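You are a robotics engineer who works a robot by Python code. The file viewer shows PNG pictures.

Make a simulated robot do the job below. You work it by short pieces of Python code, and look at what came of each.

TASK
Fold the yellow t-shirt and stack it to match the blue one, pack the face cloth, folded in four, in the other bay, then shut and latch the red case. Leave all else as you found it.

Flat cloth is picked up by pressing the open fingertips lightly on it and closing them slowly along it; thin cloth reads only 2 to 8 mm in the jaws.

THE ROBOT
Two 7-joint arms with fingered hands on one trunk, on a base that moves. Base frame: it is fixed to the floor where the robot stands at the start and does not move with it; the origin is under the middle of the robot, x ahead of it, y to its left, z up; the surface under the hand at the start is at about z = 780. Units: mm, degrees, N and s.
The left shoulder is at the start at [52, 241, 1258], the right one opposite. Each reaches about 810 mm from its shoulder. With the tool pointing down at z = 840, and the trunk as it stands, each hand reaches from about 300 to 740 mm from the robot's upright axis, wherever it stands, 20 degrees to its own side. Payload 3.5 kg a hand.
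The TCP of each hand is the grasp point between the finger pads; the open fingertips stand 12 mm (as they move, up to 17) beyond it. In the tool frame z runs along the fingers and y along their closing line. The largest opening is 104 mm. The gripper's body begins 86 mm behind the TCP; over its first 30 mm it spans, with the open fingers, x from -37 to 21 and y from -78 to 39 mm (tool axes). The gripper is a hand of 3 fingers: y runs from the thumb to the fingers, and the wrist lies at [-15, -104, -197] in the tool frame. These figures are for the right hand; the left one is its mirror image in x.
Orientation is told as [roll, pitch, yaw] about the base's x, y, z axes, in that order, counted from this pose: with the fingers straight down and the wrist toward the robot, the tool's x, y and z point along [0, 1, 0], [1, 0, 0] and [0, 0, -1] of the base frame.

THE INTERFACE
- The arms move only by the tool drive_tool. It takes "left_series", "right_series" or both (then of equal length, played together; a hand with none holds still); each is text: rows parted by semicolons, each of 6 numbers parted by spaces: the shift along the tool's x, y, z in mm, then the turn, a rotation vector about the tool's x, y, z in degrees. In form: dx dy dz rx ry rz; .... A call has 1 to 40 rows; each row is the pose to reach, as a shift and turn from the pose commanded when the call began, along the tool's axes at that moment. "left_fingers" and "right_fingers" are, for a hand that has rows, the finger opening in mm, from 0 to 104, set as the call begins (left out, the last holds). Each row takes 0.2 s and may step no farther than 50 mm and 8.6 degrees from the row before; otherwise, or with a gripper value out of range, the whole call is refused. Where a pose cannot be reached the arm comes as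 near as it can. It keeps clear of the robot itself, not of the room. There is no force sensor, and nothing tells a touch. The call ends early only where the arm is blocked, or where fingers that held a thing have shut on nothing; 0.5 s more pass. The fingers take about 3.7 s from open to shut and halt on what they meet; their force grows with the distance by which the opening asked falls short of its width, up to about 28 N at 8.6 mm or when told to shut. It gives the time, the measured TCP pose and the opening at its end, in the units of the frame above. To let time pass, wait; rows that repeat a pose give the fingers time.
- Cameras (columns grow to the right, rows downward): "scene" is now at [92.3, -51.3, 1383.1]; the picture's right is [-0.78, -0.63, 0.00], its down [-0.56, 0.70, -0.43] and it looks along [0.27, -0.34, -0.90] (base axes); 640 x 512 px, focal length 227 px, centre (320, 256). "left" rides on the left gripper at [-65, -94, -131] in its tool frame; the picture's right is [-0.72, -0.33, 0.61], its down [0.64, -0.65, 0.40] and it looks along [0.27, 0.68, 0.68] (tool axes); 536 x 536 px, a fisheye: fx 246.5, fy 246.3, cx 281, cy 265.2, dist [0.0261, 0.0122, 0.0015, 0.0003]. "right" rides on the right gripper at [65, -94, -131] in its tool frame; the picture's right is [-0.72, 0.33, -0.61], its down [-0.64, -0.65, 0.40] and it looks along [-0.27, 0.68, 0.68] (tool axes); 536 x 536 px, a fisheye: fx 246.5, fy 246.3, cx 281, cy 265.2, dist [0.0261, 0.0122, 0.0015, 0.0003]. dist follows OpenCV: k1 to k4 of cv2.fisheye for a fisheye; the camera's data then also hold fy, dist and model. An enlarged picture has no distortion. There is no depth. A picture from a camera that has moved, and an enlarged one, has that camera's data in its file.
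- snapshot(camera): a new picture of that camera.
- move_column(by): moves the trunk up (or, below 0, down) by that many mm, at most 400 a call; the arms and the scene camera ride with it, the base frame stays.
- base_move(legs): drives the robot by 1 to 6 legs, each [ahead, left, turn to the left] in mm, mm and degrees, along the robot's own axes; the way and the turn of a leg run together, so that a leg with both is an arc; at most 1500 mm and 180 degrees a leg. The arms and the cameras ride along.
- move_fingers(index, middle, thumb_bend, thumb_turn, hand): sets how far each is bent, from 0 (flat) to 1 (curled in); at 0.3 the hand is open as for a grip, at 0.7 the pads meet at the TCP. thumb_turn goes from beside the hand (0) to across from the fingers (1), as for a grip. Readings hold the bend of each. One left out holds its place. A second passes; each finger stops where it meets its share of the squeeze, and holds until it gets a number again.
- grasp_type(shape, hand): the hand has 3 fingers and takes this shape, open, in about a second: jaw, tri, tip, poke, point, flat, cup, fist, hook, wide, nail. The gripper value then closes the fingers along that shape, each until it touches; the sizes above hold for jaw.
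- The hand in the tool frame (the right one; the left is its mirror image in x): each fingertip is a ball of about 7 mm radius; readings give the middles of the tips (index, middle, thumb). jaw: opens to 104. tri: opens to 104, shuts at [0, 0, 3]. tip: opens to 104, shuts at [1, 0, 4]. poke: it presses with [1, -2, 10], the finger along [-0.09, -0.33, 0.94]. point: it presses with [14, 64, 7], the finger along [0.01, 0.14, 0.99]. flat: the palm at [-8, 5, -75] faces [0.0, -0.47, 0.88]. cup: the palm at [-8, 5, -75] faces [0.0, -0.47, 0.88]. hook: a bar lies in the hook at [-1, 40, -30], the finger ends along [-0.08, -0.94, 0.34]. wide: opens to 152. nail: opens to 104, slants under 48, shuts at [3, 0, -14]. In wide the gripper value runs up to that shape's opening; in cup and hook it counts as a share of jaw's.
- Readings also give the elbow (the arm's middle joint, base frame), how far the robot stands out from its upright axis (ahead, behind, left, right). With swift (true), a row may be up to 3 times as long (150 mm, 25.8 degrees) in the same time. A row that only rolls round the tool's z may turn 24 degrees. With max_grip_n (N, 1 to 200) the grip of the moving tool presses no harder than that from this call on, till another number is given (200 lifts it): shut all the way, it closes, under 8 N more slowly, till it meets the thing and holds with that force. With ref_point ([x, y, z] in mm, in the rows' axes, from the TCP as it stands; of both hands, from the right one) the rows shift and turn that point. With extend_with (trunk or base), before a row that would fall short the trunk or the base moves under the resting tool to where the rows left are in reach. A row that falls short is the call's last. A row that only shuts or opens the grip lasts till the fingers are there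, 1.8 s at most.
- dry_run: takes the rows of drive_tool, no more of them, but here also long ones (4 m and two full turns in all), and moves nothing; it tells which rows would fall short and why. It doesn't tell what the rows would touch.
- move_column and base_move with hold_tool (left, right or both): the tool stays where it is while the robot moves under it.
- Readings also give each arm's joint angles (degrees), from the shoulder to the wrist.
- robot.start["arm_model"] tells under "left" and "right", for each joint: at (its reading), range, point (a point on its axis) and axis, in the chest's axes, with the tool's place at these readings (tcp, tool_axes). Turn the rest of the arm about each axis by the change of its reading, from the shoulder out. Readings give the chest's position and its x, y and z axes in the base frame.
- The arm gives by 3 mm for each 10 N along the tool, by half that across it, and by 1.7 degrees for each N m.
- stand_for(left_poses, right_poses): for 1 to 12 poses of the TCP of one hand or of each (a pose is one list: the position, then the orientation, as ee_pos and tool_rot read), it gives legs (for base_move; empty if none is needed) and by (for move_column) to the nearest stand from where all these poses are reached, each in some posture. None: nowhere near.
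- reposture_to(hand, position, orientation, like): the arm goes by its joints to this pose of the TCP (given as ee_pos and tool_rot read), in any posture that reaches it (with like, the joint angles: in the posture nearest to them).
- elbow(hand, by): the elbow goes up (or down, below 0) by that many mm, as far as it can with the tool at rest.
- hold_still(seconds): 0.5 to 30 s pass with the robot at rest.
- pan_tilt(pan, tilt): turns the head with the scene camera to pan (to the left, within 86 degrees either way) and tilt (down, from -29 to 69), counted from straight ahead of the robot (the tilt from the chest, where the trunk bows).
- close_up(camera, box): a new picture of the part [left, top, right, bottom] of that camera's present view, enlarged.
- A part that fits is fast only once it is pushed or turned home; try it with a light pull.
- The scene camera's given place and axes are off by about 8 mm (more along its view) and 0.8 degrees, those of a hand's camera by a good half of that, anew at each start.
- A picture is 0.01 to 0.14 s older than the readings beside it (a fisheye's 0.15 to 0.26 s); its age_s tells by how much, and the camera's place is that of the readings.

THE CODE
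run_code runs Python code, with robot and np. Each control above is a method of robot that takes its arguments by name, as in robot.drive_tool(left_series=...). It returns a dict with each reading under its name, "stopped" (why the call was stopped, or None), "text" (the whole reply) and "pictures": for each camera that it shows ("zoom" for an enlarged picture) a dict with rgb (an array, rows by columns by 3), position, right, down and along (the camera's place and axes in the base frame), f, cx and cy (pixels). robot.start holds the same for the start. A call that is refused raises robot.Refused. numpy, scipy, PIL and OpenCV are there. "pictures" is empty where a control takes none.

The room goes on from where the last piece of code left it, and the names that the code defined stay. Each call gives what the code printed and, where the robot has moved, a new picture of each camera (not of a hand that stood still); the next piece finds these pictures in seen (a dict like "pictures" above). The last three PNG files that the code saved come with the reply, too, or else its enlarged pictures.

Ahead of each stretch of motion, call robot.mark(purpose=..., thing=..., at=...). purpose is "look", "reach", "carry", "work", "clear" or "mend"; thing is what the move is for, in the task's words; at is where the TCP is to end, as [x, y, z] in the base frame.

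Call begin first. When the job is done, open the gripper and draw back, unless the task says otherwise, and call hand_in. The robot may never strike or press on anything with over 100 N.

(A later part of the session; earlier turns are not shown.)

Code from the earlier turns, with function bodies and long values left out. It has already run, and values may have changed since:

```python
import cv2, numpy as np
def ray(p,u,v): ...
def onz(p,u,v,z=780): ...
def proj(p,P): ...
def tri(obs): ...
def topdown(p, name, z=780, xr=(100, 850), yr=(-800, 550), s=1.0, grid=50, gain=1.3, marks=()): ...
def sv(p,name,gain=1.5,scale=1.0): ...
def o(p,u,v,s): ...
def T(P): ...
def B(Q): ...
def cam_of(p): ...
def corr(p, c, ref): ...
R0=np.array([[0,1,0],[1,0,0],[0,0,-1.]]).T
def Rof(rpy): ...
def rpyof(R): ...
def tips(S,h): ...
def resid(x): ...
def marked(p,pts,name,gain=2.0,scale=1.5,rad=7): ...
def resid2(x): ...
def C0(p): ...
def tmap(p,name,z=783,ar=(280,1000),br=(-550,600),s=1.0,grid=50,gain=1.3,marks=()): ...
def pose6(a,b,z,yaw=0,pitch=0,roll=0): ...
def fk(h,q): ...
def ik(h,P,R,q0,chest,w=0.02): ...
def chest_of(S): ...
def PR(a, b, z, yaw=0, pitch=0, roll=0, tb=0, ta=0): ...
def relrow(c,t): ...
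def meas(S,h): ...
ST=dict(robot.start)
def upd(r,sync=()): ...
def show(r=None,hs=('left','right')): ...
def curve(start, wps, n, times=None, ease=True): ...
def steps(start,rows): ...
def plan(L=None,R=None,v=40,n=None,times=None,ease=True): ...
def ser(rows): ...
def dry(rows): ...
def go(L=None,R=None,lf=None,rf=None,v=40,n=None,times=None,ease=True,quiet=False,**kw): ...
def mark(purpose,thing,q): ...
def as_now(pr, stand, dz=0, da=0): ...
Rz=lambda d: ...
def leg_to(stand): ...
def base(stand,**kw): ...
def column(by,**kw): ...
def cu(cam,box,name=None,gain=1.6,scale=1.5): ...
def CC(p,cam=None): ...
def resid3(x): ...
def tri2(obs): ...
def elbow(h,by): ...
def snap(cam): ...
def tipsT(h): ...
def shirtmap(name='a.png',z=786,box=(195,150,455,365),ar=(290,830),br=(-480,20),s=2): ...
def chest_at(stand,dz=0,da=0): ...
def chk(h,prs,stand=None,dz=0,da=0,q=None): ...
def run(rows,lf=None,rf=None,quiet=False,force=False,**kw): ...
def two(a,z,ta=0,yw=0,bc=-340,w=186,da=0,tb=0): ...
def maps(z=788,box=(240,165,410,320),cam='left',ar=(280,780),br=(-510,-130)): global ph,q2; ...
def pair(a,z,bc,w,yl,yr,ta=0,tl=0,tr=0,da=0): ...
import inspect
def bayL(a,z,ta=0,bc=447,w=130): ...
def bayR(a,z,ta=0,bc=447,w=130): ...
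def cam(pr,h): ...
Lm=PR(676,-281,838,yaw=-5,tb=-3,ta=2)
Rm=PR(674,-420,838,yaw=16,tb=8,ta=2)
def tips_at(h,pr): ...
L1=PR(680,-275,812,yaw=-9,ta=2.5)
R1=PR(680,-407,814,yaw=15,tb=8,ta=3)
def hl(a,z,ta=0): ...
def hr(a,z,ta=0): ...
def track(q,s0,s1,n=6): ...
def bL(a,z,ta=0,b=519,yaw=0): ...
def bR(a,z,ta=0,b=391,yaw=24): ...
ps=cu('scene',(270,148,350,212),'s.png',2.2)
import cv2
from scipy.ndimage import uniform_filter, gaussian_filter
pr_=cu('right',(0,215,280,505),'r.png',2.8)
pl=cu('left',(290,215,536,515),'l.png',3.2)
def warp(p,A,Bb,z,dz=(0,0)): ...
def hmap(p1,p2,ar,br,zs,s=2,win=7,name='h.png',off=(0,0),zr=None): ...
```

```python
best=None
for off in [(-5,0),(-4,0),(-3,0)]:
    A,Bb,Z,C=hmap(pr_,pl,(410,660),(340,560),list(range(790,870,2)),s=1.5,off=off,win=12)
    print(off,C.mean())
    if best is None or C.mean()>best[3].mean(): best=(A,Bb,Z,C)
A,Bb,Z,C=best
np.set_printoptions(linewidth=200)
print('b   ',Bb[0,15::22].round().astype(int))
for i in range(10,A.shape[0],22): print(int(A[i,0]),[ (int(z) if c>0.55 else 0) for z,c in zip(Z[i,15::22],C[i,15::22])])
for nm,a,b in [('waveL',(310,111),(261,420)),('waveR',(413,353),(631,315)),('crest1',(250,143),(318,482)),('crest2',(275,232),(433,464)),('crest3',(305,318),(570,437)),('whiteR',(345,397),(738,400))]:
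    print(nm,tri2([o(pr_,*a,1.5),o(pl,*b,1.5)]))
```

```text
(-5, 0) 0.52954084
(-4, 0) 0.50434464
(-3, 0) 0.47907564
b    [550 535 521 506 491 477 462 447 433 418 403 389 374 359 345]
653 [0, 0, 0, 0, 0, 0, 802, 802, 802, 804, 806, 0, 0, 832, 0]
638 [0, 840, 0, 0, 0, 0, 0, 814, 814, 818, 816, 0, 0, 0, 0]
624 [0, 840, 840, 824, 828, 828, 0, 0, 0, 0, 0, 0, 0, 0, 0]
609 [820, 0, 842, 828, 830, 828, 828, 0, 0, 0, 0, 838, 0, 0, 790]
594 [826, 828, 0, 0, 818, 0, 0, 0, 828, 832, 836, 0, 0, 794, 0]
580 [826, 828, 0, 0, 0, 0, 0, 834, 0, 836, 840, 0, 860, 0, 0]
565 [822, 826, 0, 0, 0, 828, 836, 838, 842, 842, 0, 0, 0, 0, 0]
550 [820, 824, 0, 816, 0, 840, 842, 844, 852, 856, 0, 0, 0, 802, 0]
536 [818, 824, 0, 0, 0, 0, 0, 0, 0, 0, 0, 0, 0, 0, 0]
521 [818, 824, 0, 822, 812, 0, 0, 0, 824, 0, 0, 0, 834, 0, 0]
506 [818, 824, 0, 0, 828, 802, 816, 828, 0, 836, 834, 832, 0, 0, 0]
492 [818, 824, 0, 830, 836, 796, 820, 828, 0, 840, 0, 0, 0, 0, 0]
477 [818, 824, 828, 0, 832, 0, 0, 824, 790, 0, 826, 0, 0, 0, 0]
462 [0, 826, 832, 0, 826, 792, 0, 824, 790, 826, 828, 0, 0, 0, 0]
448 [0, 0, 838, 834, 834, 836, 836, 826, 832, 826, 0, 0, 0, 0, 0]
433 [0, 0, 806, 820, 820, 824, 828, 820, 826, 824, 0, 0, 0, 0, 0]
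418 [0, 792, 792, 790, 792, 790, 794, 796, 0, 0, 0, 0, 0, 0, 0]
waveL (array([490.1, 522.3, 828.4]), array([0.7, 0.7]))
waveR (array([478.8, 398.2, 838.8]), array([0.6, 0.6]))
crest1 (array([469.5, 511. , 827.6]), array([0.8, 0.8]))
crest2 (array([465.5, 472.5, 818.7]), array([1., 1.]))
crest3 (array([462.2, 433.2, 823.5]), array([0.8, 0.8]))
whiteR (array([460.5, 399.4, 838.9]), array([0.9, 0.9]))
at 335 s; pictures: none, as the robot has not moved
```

```python
mark('clear','yellow t-shirt',(510,300,1000))
Lp=[PR(570,470,975,yaw=4,ta=-12),PR(505,310,1000,yaw=20,ta=-10)]
Rp=[PR(578,335,975,yaw=26,tb=8,ta=-12),PR(600,90,1000,yaw=32,ta=-10)]
chk('left',Lp);chk('right',Rp)
go(L=Lp,R=Rp,v=40,quiet=False)
mark('reach','face cloth',(750,-90,820))
base((72,-90,0))
robot.pan_tilt(pan=0,tilt=50)
ps=cu('scene',(240,120,400,248),'s.png',1.8)
tmap(ps,'a.png',z=784,ar=(680,1010),br=(-270,110),s=2.6,grid=20,gain=1.8)
```

```text
left err 0.0 q [62, 25, -15, 98, 40, -89, 4] elbow [224.1 461.2 953.1] wrist [ 426.1  477.9 1146.1] cam [ 455.5  398.6 1084.6]
   left err 0.0 q [73, 24, -43, 127, 36, -112, 57] elbow [252.7 462.6 990.7] wrist [ 369.1  288.5 1176.4] cam [ 417.2  216.8 1117.5]
   right err 0.0 q [102, -1, -84, 86, 39, -89, 84] elbow [ 531.9  -18.6 1112.9] wrist [ 453.8  248.9 1139.9] cam [ 440.   333.8 1080.7]
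   right err 0.0 q [105, 43, -78, 130, 55, -95, 74] elbow [ 570.9 -240.  1129.2] wrist [ 486.5   21.9 1180.2] cam [ 464.8   95.3 1109.2]
left tcp [ 504.4  309.5 1000.2] err [-0.6 -0.5  0.2] rpyT [-3.2 -9.5 20.4] w 68.8 elbow [259.3 445.  973. ] q [70, 20, -38, 127, 31, -115, 52]
right tcp [599.5  89.3 999.9] err [-0.5 -0.7 -0.1] rpyT [-5.  -8.4 32.4] w 67.9 elbow [ 568.9 -244.5 1142. ] q [109, 43, -82, 130, 56, -92, 76]
t 337.5 base [86.  -4.5] 25.8 chest [ 153.1   29.9 1114.4] travel [-208.0, 546.0]
left tcp [ 583.9   12.5 1000.3] err [0. 0. 0.] rpyT [-3.2 -9.4 -5.3] w 68.8 elbow [421.  240.5 973. ] q [70, 20, -38, 127, 31, -115, 52]
right tcp [ 573.7 -226.9  999.4] err [0. 0. 0.] rpyT [-5.1 -8.4  6.7] w 67.9 elbow [ 402.5 -513.8 1142. ] q [109, 43, -82, 130, 56, -92, 76]
t 339.4 base [ 69.9 -86.4] 0.1 chest [ 146.   -87.9 1114.4] travel [-208.0, 546.0]
at 341 s; pictures: scene, right, left, s.png, a.png
```

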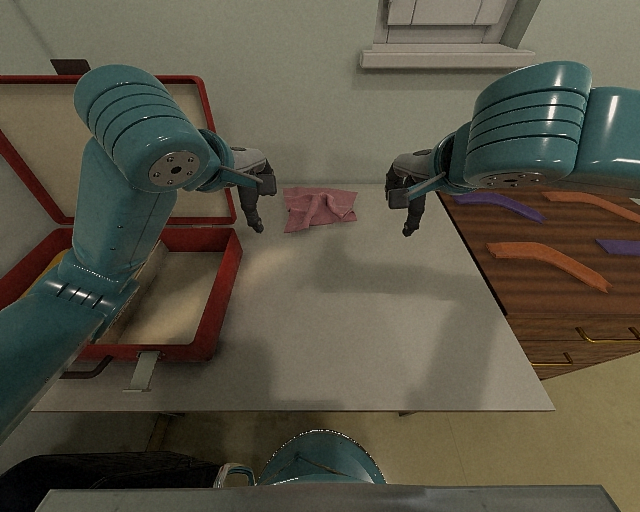

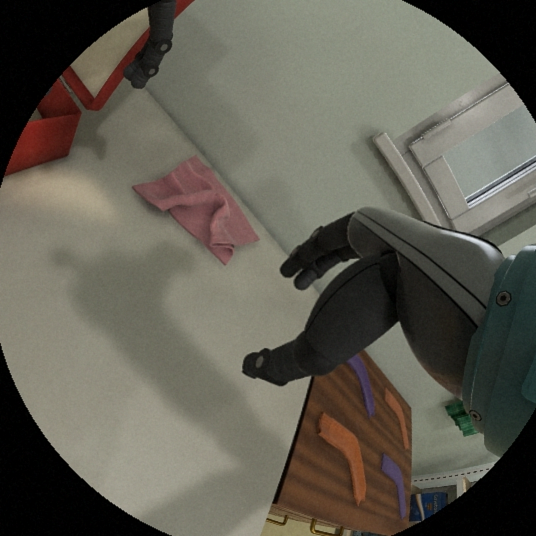

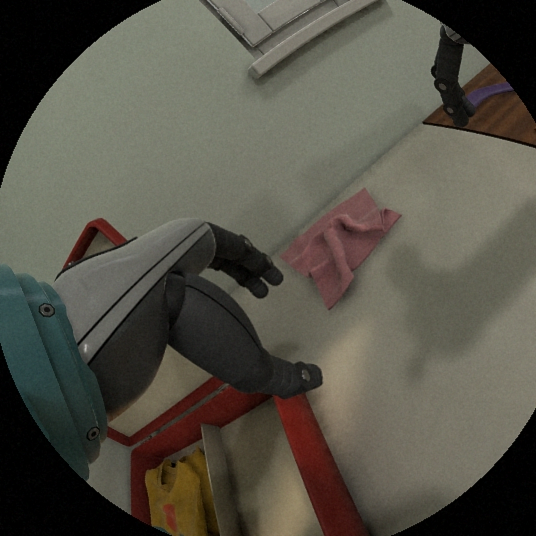

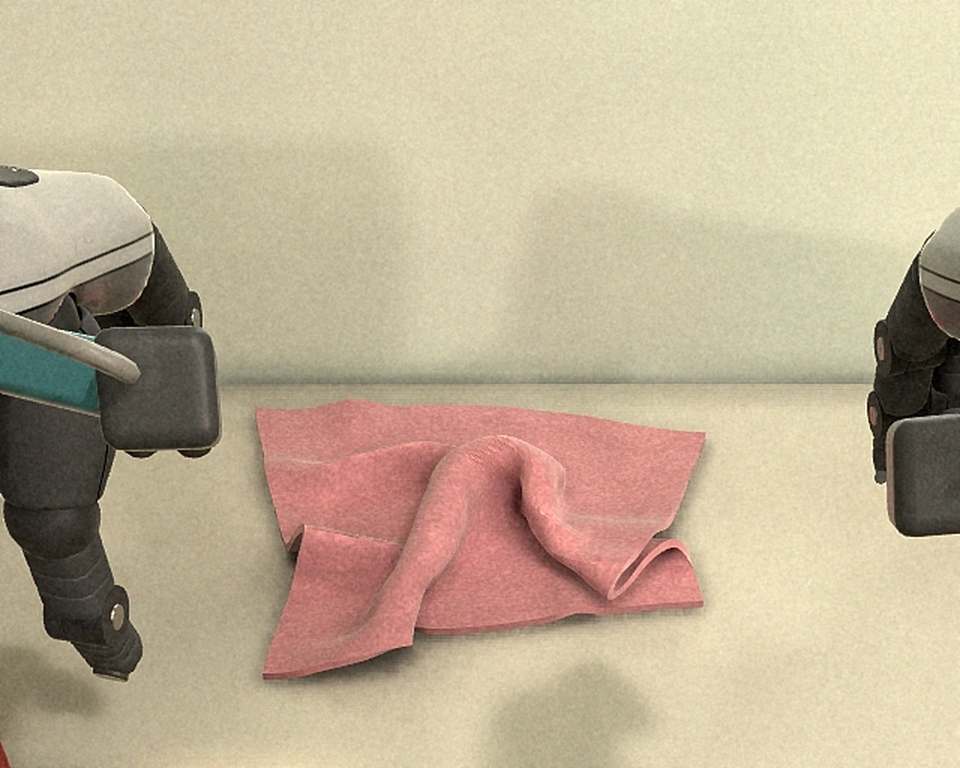

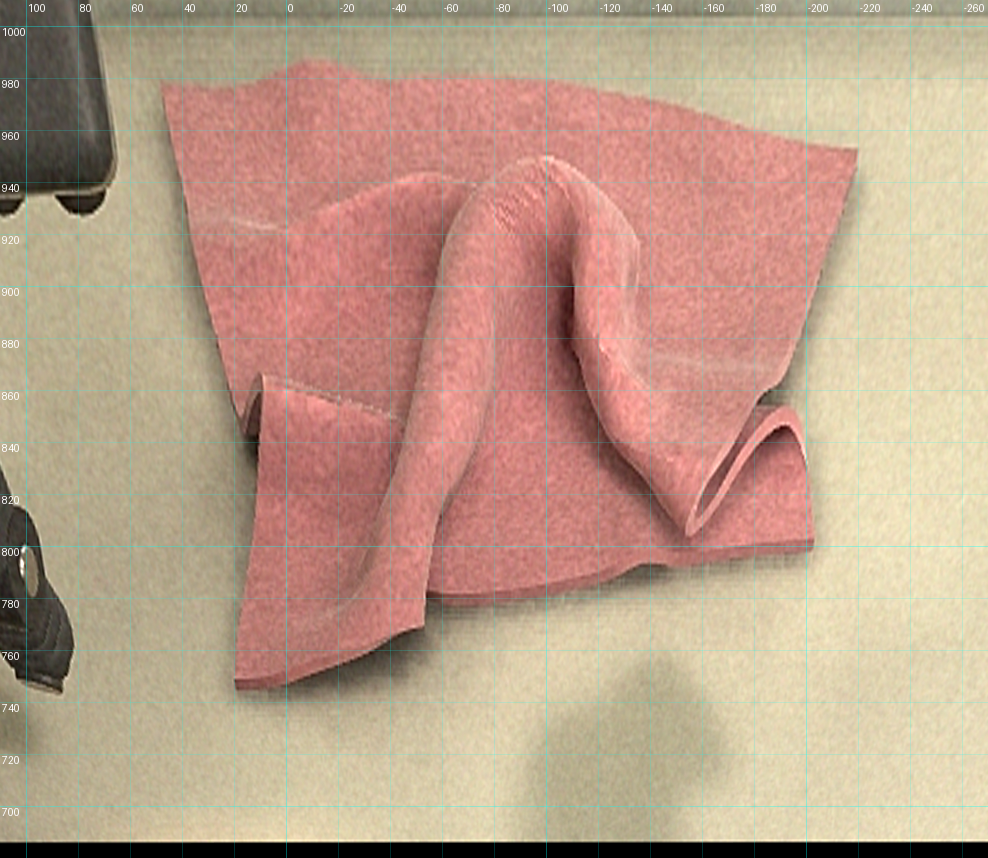

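```python
pr_=cu('right',(120,135,270,285),'r.png',1.8)
pl=cu('left',(265,170,415,320),'l.png',1.8)
tmap(pl,'a.png',z=784,ar=(680,1010),br=(-270,110),s=2.6,grid=20,gain=1.8)
```

```text
at 341 s; pictures: r.png, l.png, a.png
```

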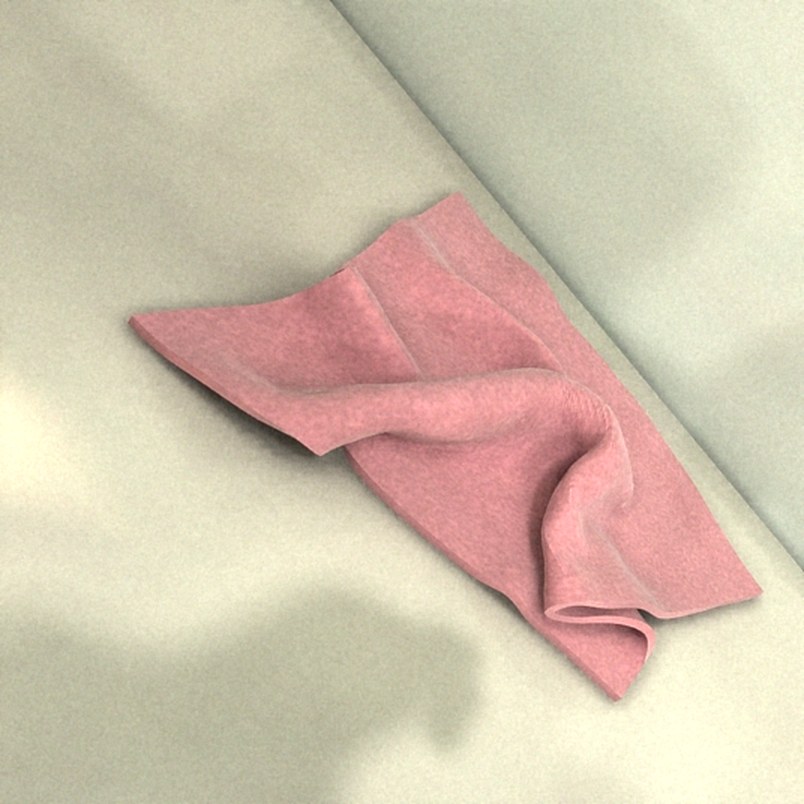

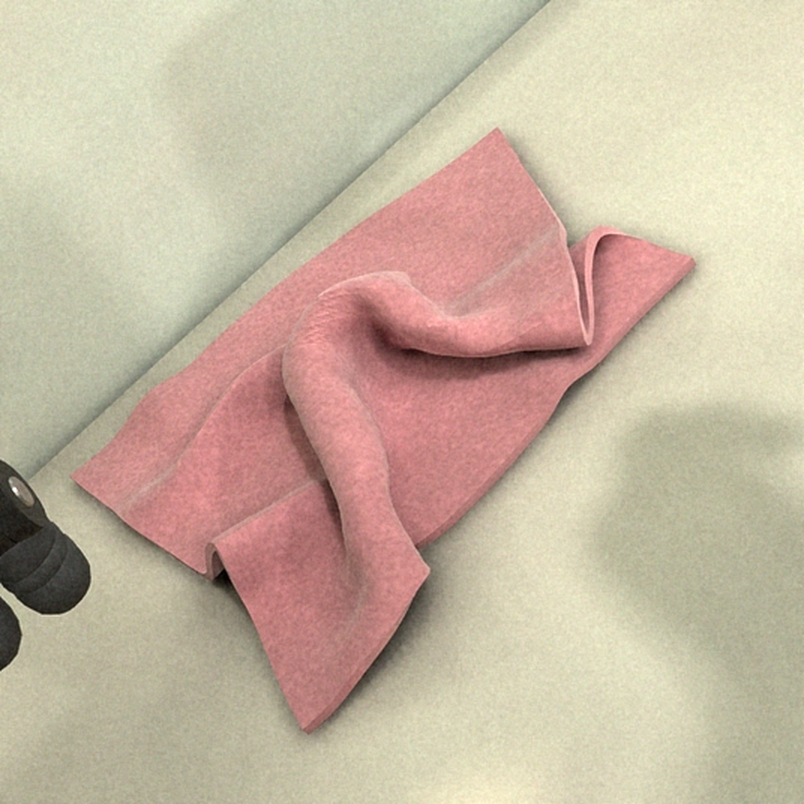

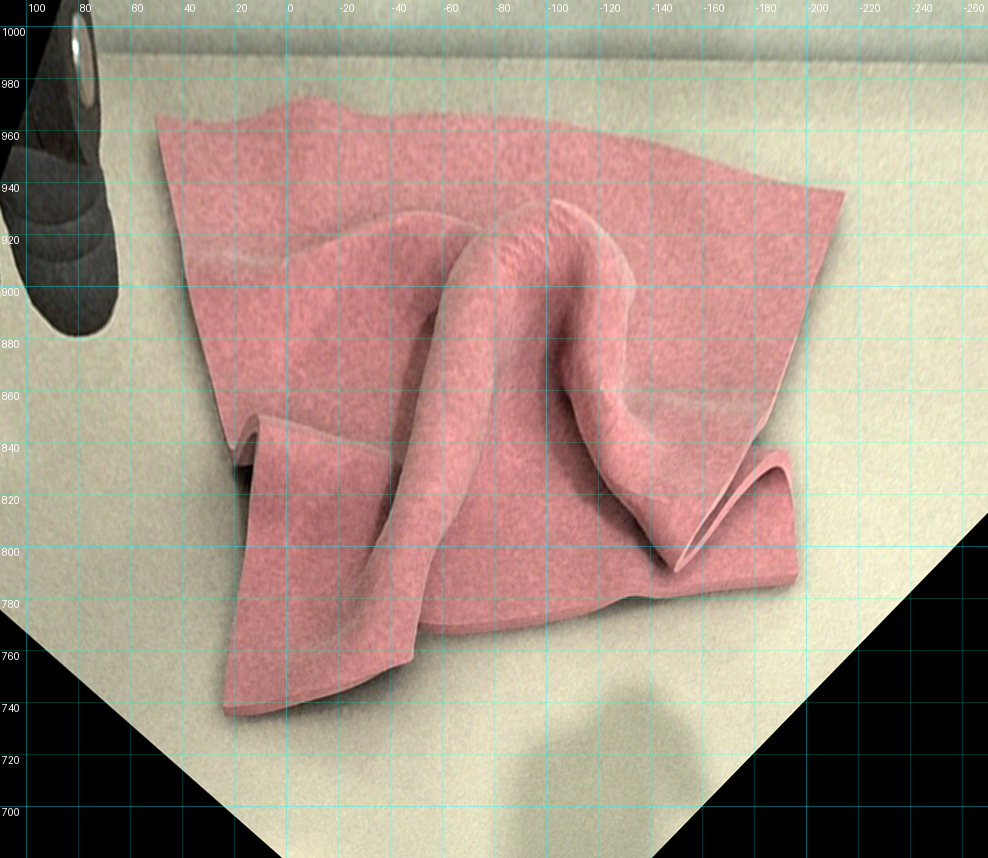

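```python
F={'NL':((129,320),(306,732),(263,677)),'NR':((619,697),(695,261),(703,603)),'FL':((459,193),(72,477),(256,408)),'FR':((762,593),(498,128),(705,433)),
'nearpleat':((320,456),(430,570),(412,645)),'Rpleat tip':((547,613),(588,345),(612,598)),'Rpleat back':((652,630),(603,229),(678,541)),'Lpleat':((352,266),(212,542),(303,527))}
for k,(r,l,s) in F.items(): print(k,tri2([o(pr_,*r,1.5),o(pl,*l,1.5),o(ps,*s,1.5)]), tri2([o(pr_,*r,1.5),o(pl,*l,1.5)])[0])
```

```text
NL (array([748.3,  20.6, 776.3]), array([0.4, 0.1, 0.5])) [748.7  20.7 775.5]
NR (array([ 800.1, -204.1,  780.1]), array([0.5, 1. , 0.7])) [ 800.9 -204.5  778.9]
FL (array([979.8,  48.2, 776.4]), array([0.1, 0.9, 0.8])) [978.5  47.8 776.7]
FR (array([ 952.1, -222.2,  778.1]), array([1. , 0.7, 1.8])) [ 952.9 -223.   776.7]
nearpleat (array([765. , -53.5, 782.6]), array([0.3, 0.6, 0.6])) [765.4 -53.5 781.7]
Rpleat tip (array([ 799.8, -155.5,  783.2]), array([0.2, 1. , 1.2])) [ 800.4 -155.3  781.9]
Rpleat back (array([ 827.9, -191.4,  798.1]), array([0.5, 1.3, 0.9])) [ 828.3 -191.7  797.1]
Lpleat (array([827.2,   3.6, 808.3]), array([0.1, 0.6, 0.7])) [825.9   2.9 809.5]
at 341 s; pictures: none, as the robot has not moved
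```

```python
def pose_for_tip(tipT,tip_tool,**kw):
    P,R_=PR(0,0,0,**kw)
    q=B(np.array(tipT,float))-R_@np.array(tip_tool,float)
    return (q,R_)
th=[0,-30,3.6]
R0=pose_for_tip((797,-92,835),th,yaw=5,ta=-20); R1=pose_for_tip((797,-92,803),th,yaw=5,ta=-20)
Rm=PR(700,-160,925,yaw=6,ta=-16)
Lm=PR(630,30,960,yaw=-8,ta=-5);L0=PR(665,45,915,yaw=-8,ta=0);L1=PR(670,48,905,yaw=-8,ta=0)
chk('right',[Rm,R0,R1,pose_for_tip((550,-92,790),th,yaw=5,ta=-20)]);chk('left',[Lm,L0,L1])
mark('reach','face cloth',tuple(T(R1[0])))
go(L=[Lm,L0,L1],R=[Rm,R0,R1],lf=44,rf=44,v=40)
print(tipsT('right'),ST['right_fingertips'])
pr_=cu('right',(150,170,390,410),'r.png',1.8)
pl=cu('left',(290,120,490,320),'l.png',1.8)
```

```text
Traceback (most recent call last):
  File "code212", line 6, in <module>
    R0=pose_for_tip((797,-92,835),th,yaw=5,ta=-20); R1=pose_for_tip((797,-92,803),th,yaw=5,ta=-20)
                                                       ~~~~~~~~~~~~^^^^^^^^^^^^^^^^^^^^^^^^^^^^^^^
  File "code212", line 2, in pose_for_tip
    P,R_=PR(0,0,0,**kw)
         ~~^^^^^^^^^^^^
  File "code11", line 25, in PR
    return B([a,b,z]), RZ@Rot.from_euler('xy',[tb,ta],degrees=True).as_matrix()@Rof([roll,pitch,yaw])
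                                                                                ~~~^^^^^^^^^^^^^^^^^^
  File "code8", line 14, in Rof
    def Rof(rpy): return Rot.from_euler('xyz',rpy,degrees=True).as_matrix()@R0
                         ~~~~~~~~~~~~~~~~~~~~~~~~~~~~~~~~~~~~~~~~~~~~~~~~~~^~~
ValueError: setting an array element with a sequence. The requested array has an inhomogeneous shape after 2 dimensions. The detected shape was (2, 3) + inhomogeneous part.
at 341 s; pictures: none, as the robot has not moved
```

```python
R0=np.array([[0,1,0],[1,0,0],[0,0,-1.]]).T
import types
used=set()
def names(c):
    s=set(c.co_names)
    for k in c.co_consts:
        if isinstance(k,types.CodeType): s|=names(k)
    return s
for fn in ['ray','onz','proj','tri','o','T','B','cam_of','corr','Rof','rpyof','tmap','fk','ik','chest_of','PR','relrow','meas','upd','show','curve','steps','plan','ser','dry','run','go','mark','as_now','Rz','leg_to','base','column','cu','CC','tri2','elbow','snap','tipsT','chest_at','chk','maps','pair','_run']:
    used|=names(globals()[fn].__code__)
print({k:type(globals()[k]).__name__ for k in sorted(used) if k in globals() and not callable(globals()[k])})
print(PR(600,0,900,yaw=16.5)); show()
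```

```text
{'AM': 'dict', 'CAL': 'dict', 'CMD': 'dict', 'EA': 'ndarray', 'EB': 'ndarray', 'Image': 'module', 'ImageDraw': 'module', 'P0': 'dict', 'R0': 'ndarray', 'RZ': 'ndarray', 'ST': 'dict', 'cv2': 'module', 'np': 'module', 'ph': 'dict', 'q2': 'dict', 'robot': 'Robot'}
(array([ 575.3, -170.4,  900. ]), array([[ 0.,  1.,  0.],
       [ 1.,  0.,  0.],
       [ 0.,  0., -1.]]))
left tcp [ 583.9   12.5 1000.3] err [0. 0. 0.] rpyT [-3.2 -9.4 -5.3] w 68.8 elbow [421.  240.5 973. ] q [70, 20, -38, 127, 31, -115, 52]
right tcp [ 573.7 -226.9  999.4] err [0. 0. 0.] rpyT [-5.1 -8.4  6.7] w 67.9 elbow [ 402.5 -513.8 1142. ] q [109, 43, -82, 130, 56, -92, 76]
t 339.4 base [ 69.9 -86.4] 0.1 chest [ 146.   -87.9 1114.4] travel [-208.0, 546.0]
at 341 s; pictures: none, as the robot has not moved
```

```python
thb=[0,-30,3.6]
Ra=pose_for_tip((797,-92,835),thb,yaw=5,ta=-20); Rb=pose_for_tip((797,-92,803),thb,yaw=5,ta=-20)
Rm=PR(700,-160,925,yaw=6,ta=-16)
Lm=PR(630,30,960,yaw=-8,ta=-5);La=PR(665,45,915,yaw=-8,ta=0);Lb=PR(670,48,905,yaw=-8,ta=0)
chk('right',[Rm,Ra,Rb,pose_for_tip((550,-92,790),thb,yaw=5,ta=-20)]);chk('left',[Lm,La,Lb])
```

```text
right err 0.0 q [98, 28, -90, 102, 35, -73, 76] elbow [ 444.  -445.9 1091.8] wrist [ 547.4 -185.8 1086.4] cam [ 567.5 -105.2 1023.3]
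   right err 0.0 q [91, 1, -93, 50, 29, -48, 70] elbow [ 461.3 -304.  1049.5] wrist [ 659.9 -113.5  998.8] cam [685.7 -32.8 937.7]
   right err 0.0 q [88, -1, -94, 45, 27, -45, 72] elbow [ 456.4 -293.8 1033. ] wrist [ 660.  -113.4  966.8] cam [685.7 -32.8 905.7]
   right err 0.0 q [80, 17, -100, 114, 7, -93, 96] elbow [ 437.3 -389.7  991.4] wrist [ 413.  -113.4  953.8] cam [438.7 -32.8 892.7]
   left err 0.0 q [68, 23, -40, 115, 32, -106, 43] elbow [414.8 252.1 969.3] wrist [ 512.    59.5 1147.7] cam [ 516.8  -21.3 1081.6]
   left err 0.0 q [67, 23, -40, 103, 33, -98, 37] elbow [409.9 253.6 962. ] wrist [ 563.8   74.5 1112.3] cam [ 562.9   -6.3 1046. ]
   left err 0.0 q [66, 23, -40, 102, 32, -96, 36] elbow [407.1 255.2 958.6] wrist [ 568.8   77.5 1102.3] cam [ 567.9   -3.3 1036. ]
at 341 s; pictures: none, as the robot has not moved
```

```python
mark('reach','face cloth',tuple(T(Rb[0])))
go(L=[Lm,La,Lb],R=[Rm,Ra,Rb],lf=44,rf=44,v=40)
print(tipsT('right'),ST['right_fingertips'])
pr_=cu('right',(150,170,390,410),'r.png',1.8)
pl=cu('left',(290,120,490,320),'l.png',1.8)
```

```text
left tcp [670.4  48.1 904.9] err [ 0.4  0.1 -0.1] rpyT [ 0.1 -0.1 -8. ] w 44.3 elbow [410.  270.6 976. ] q [70, 27, -46, 102, 36, -93, 41]
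right tcp [823.6 -89.1 816.5] err [-0.2  0.2 -0.1] rpyT [ -1.8 -19.7   5.4] w 44.5 elbow [ 456.2 -293.5 1032. ] q [88, -1, -93, 45, 27, -45, 71]
t 343.9 base [ 69.8 -86.6] 0.0 chest [ 145.9  -87.8 1114. ] travel [-208.0, 546.0]
[[851.2 -80.6 822.8]
 [853.6 -97.4 822.5]
 [797.9 -92.4 804. ]] [[6.0, 28.7, 3.4], [-10.9, 29.4, 4.5], [-0.7, -28.6, 3.1]]
at 344 s; pictures: scene, right, left, r.png, l.png
```

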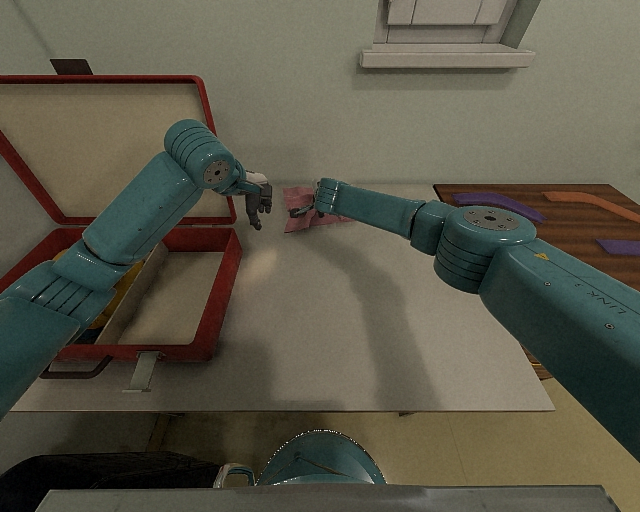

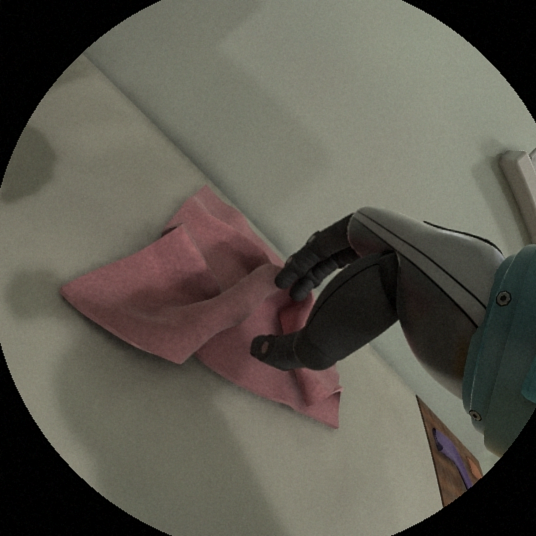

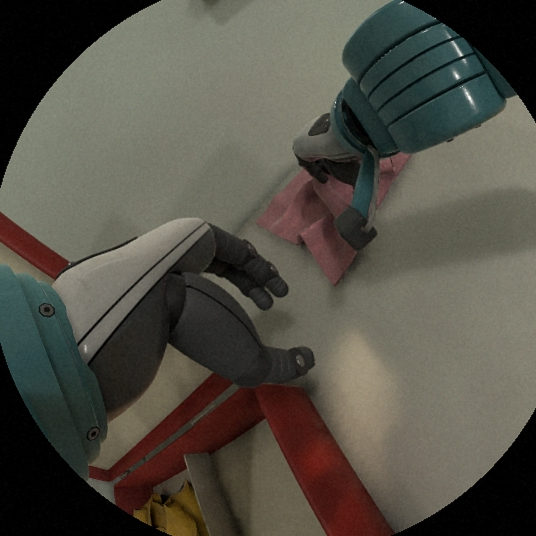

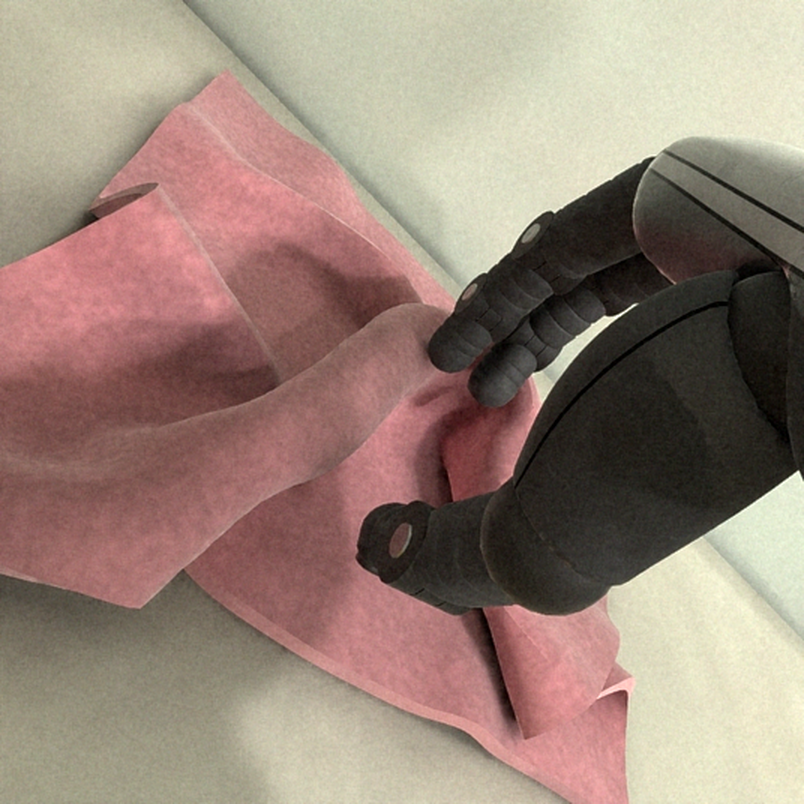

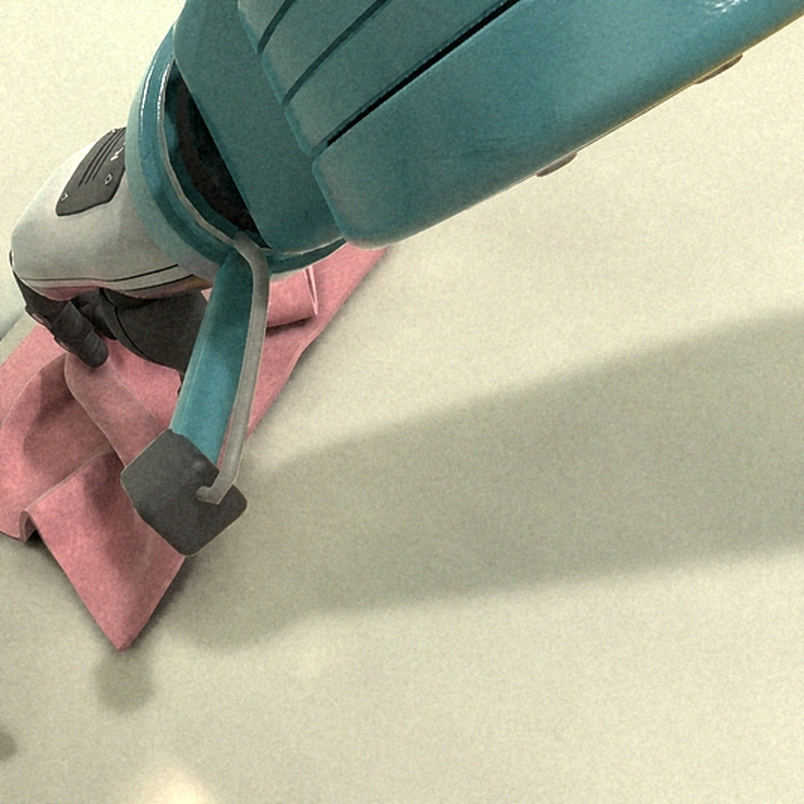

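```python
thb=[-0.7,-28.6,3.1]
mark('work','face cloth',(580,-89,803))
Rc=pose_for_tip((799,-92,789.5),thb,yaw=5,ta=-20)
go(R=[Rc],n=3)
e=T(np.array(ST['right_ee_pos']))[2]-Rc[0][2]
print('press',e)
if e>0.5:
    Rd=pose_for_tip((555,-92,789.5),thb,yaw=5,ta=-20)
    go(R=[Rd],v=24)
    Re=pose_for_tip((556,-92,796),thb,yaw=5,ta=-20)
    print(tipsT('right'))
ps=cu('scene',(240,180,400,308),'s.png',1.8)
```

```text
right tcp [824.2 -88.6 803.5] err [-0.5  0.2  1.4] rpyT [ -1.8 -19.7   5.4] w 44.5 elbow [ 452.9 -286.1 1025. ] q [86, -3, -93, 42, 26, -43, 71]
t 345.0 base [ 69.8 -86.6] 0.0 chest [ 145.6  -87.8 1114.1] travel [-208.0, 546.0]
press 1.3632657014439928
right tcp [581.7 -88.4 804.7] err [1.  0.4 2.6] rpyT [ -1.6 -19.9   5.3] w 44.5 elbow [ 437.7 -389.7  992. ] q [80, 17, -99, 114, 7, -92, 96]
t 348.1 base [ 69.8 -86.6] 0.0 chest [ 145.5  -87.8 1114.4] travel [-208.0, 546.0]
[[609.2 -80.  811.1]
 [611.6 -96.7 810.8]
 [553.8 -90.6 792.6]]
at 348 s; pictures: scene, right, s.png
```

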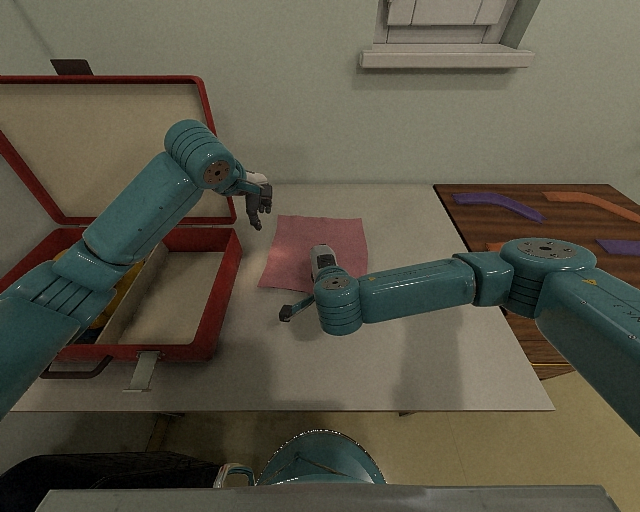

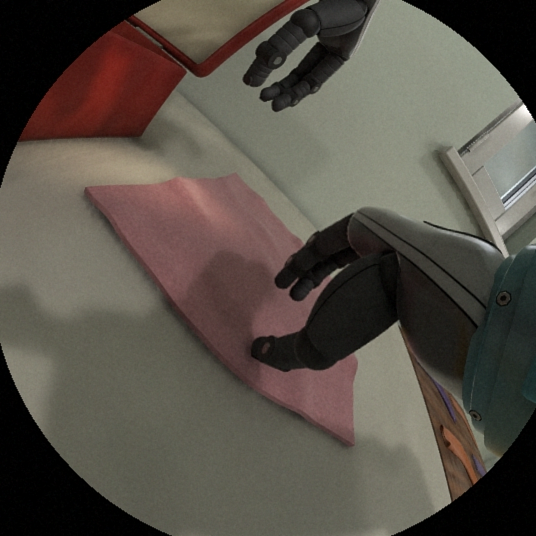

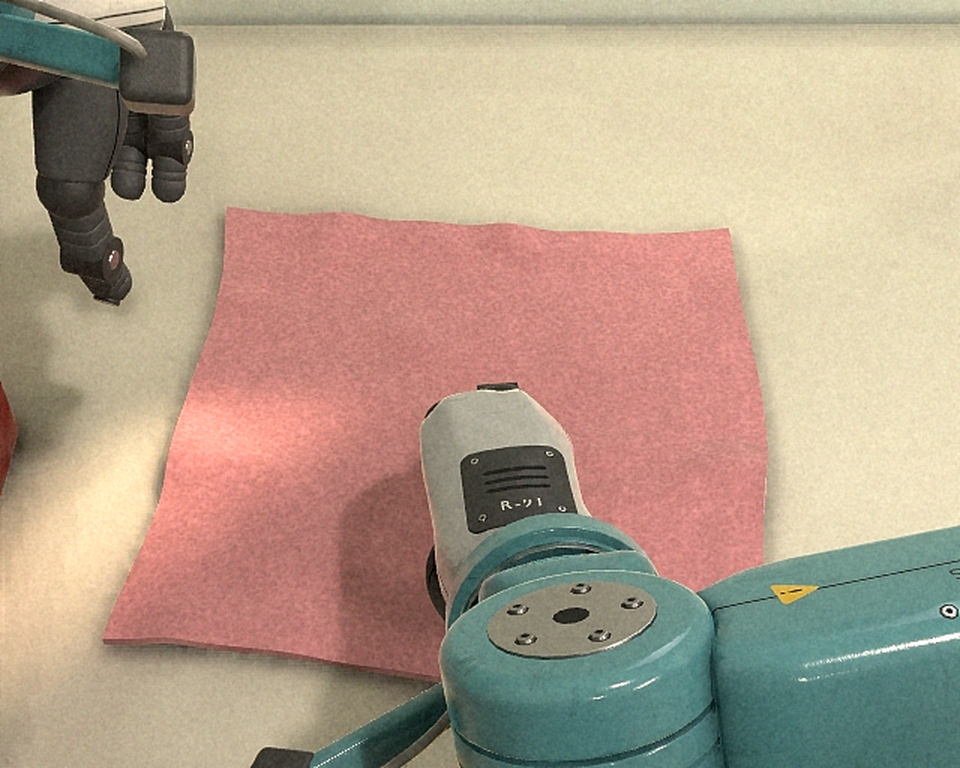

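```python
tmap(ps,'a.png',z=784,ar=(490,860),br=(-270,110),s=2.4,grid=20,gain=1.8)
pl=cu('left',(270,130,536,400),'l.png',1.8)
tmap(pl,'b.png',z=784,ar=(490,860),br=(-270,110),s=2.4,grid=20,gain=1.8)
pr_=snap('right')
for nm,uv in [('NL',(87,188)),('NR',(353,443)),('FL',(236,174))]: print(nm,T(onz(pr_,*uv,784)))
for nm,uv in [('NL',(104,639)),('FL',(227,207)),('FR',(728,228))]: print(nm,T(onz(ps,uv[0]/1.5,uv[1]/1.5,784)))
```

```text
NL [554.7  63.2 784. ]
NR [ 539.1 -207.4  784. ]
FL [816.4  41.8 784. ]
NL [559.9  64.5 784. ]
FL [829.7  47.  784. ]
FR [ 812.8 -217.5  784. ]
at 348 s; pictures: a.png, l.png, b.png
```

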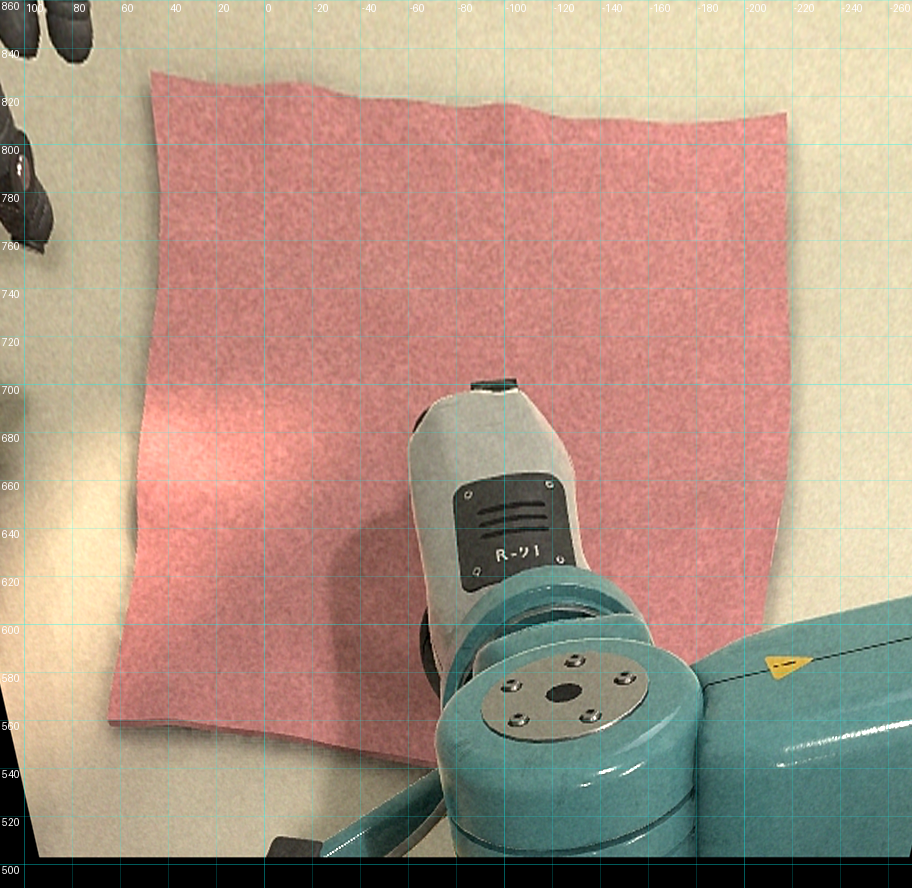

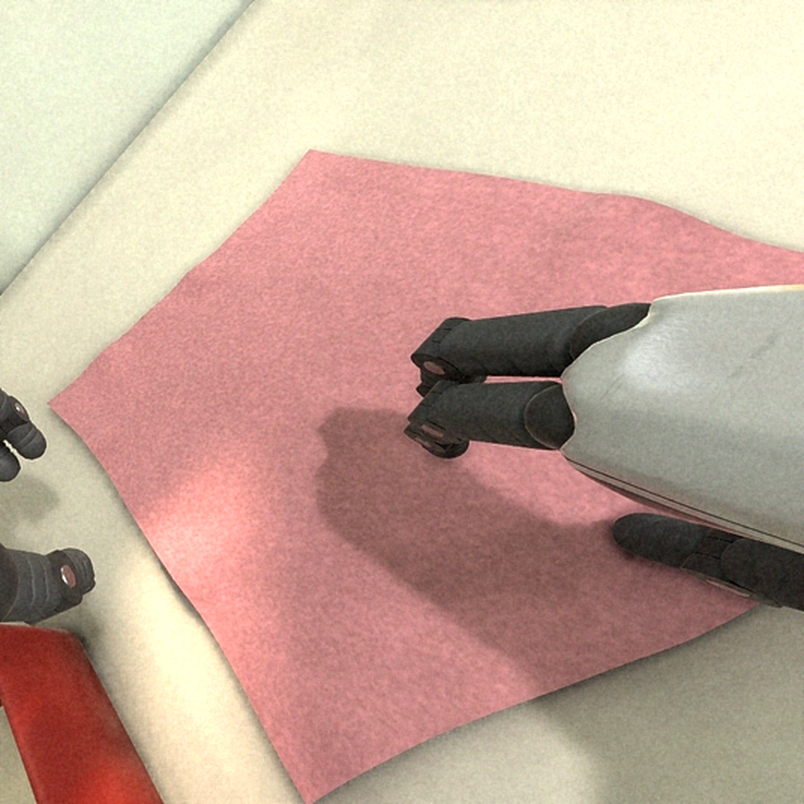

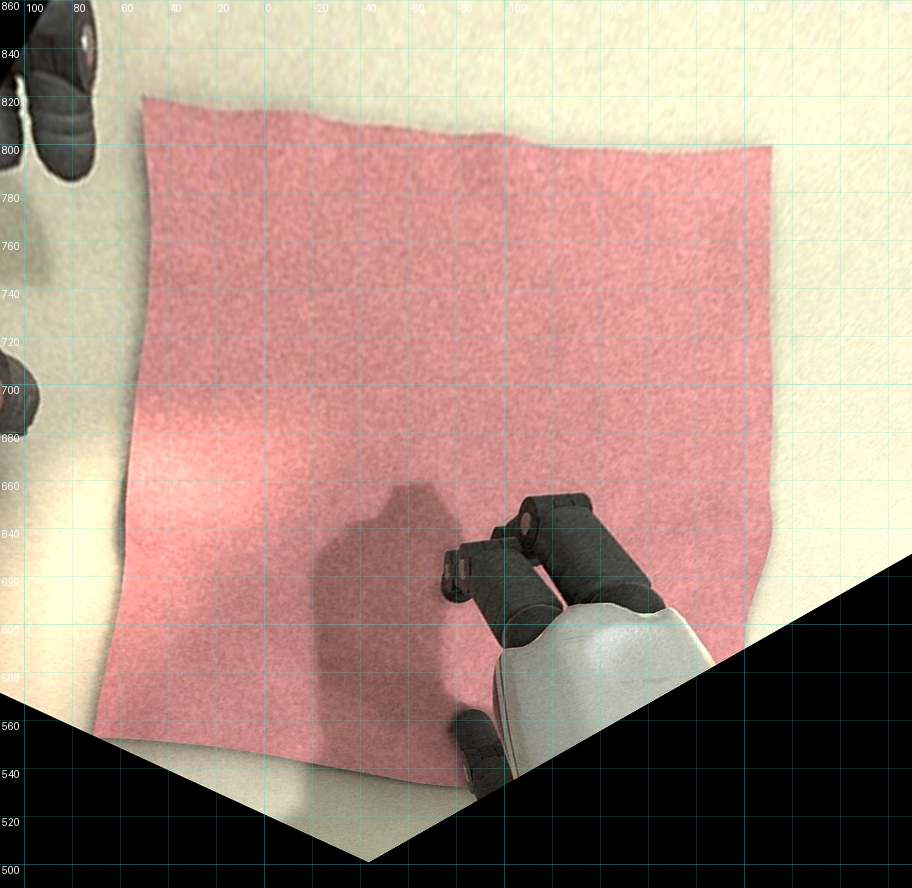

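```python
mark('reach','face cloth',(779,-84,812))
Lp=[PR(690,45,895,yaw=-7),PR(750,32,855,yaw=-6),PR(786,24,815,yaw=-5)]
Rp=[PR(595,-95,835,yaw=5,ta=-17),PR(700,-160,850,yaw=2,ta=-8),PR(770,-192,815,yaw=0)]
chk('left',Lp);chk('right',Rp)
go(L=Lp,R=Rp,lf=36,rf=36,v=35)
print(tipsT('left'),tipsT('right'))
pl=cu('left',(200,200,420,420),'l.png',1.8)
pr_=cu('right',(140,200,360,420),'r.png',1.8)
tmap(pl,'a.png',z=784,ar=(740,850),br=(-40,80),s=5,grid=10,gain=1.8)
tmap(pr_,'b.png',z=784,ar=(730,840),br=(-250,-130),s=5,grid=10,gain=1.8)
```

```text
left err 0.0 q [70, 25, -47, 96, 35, -90, 40] elbow [415.2 259.9 976.6] wrist [ 588.2   72.7 1092.3] cam [ 588.8   -8.1 1026. ]
   left err 0.0 q [73, 17, -50, 75, 32, -78, 35] elbow [431.  220.2 981.1] wrist [ 647.8   58.  1052.3] cam [649.7 -22.8 986. ]
   left err 0.0 q [75, 10, -51, 57, 30, -67, 31] elbow [440.  184.  986.2] wrist [ 683.3   48.2 1012.3] cam [686.7 -32.6 946. ]
   right err 0.0 q [83, 19, -94, 114, 16, -91, 91] elbow [ 443.3 -398.3 1013.2] wrist [ 439.2 -119.1  993.6] cam [461.7 -38.4 931.2]
   right err 0.0 q [88, 25, -86, 94, 34, -73, 74] elbow [ 442.9 -428.  1042.4] wrist [ 569.8 -178.7 1030.9] cam [586.5 -98.3 966.3]
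   right err 0.0 q [87, 17, -83, 63, 47, -62, 54] elbow [ 453.  -387.5 1037.6] wrist [ 665.6 -207.1 1012.2] cam [ 676. -127.  946.]
left tcp [785.8  24.8 814.3] err [-0.2  0.8 -0.7] rpyT [ 0.1 -0.2 -5.2] w 35.5 elbow [438.8 184.2 984. ] q [74, 10, -50, 57, 30, -67, 31]
right tcp [ 769.8 -191.   814.1] err [-0.2  1.  -0.9] rpyT [0. 0. 0.] w 34.1 elbow [ 453.6 -387.1 1041. ] q [88, 17, -85, 63, 48, -61, 55]
t 351.5 base [ 69.8 -86.6] 0.0 chest [ 145.8  -87.7 1114.4] travel [-208.0, 546.0]
[[809.9  16.8 810.1]
 [811.   33.5 810.5]
 [759.9  27.1 811. ]] [[ 795.  -185.   810.3]
 [ 795.  -202.1  810.6]
 [ 743.9 -191.7  811.1]]
at 351 s; pictures: scene, right, left, r.png, a.png, b.png
```

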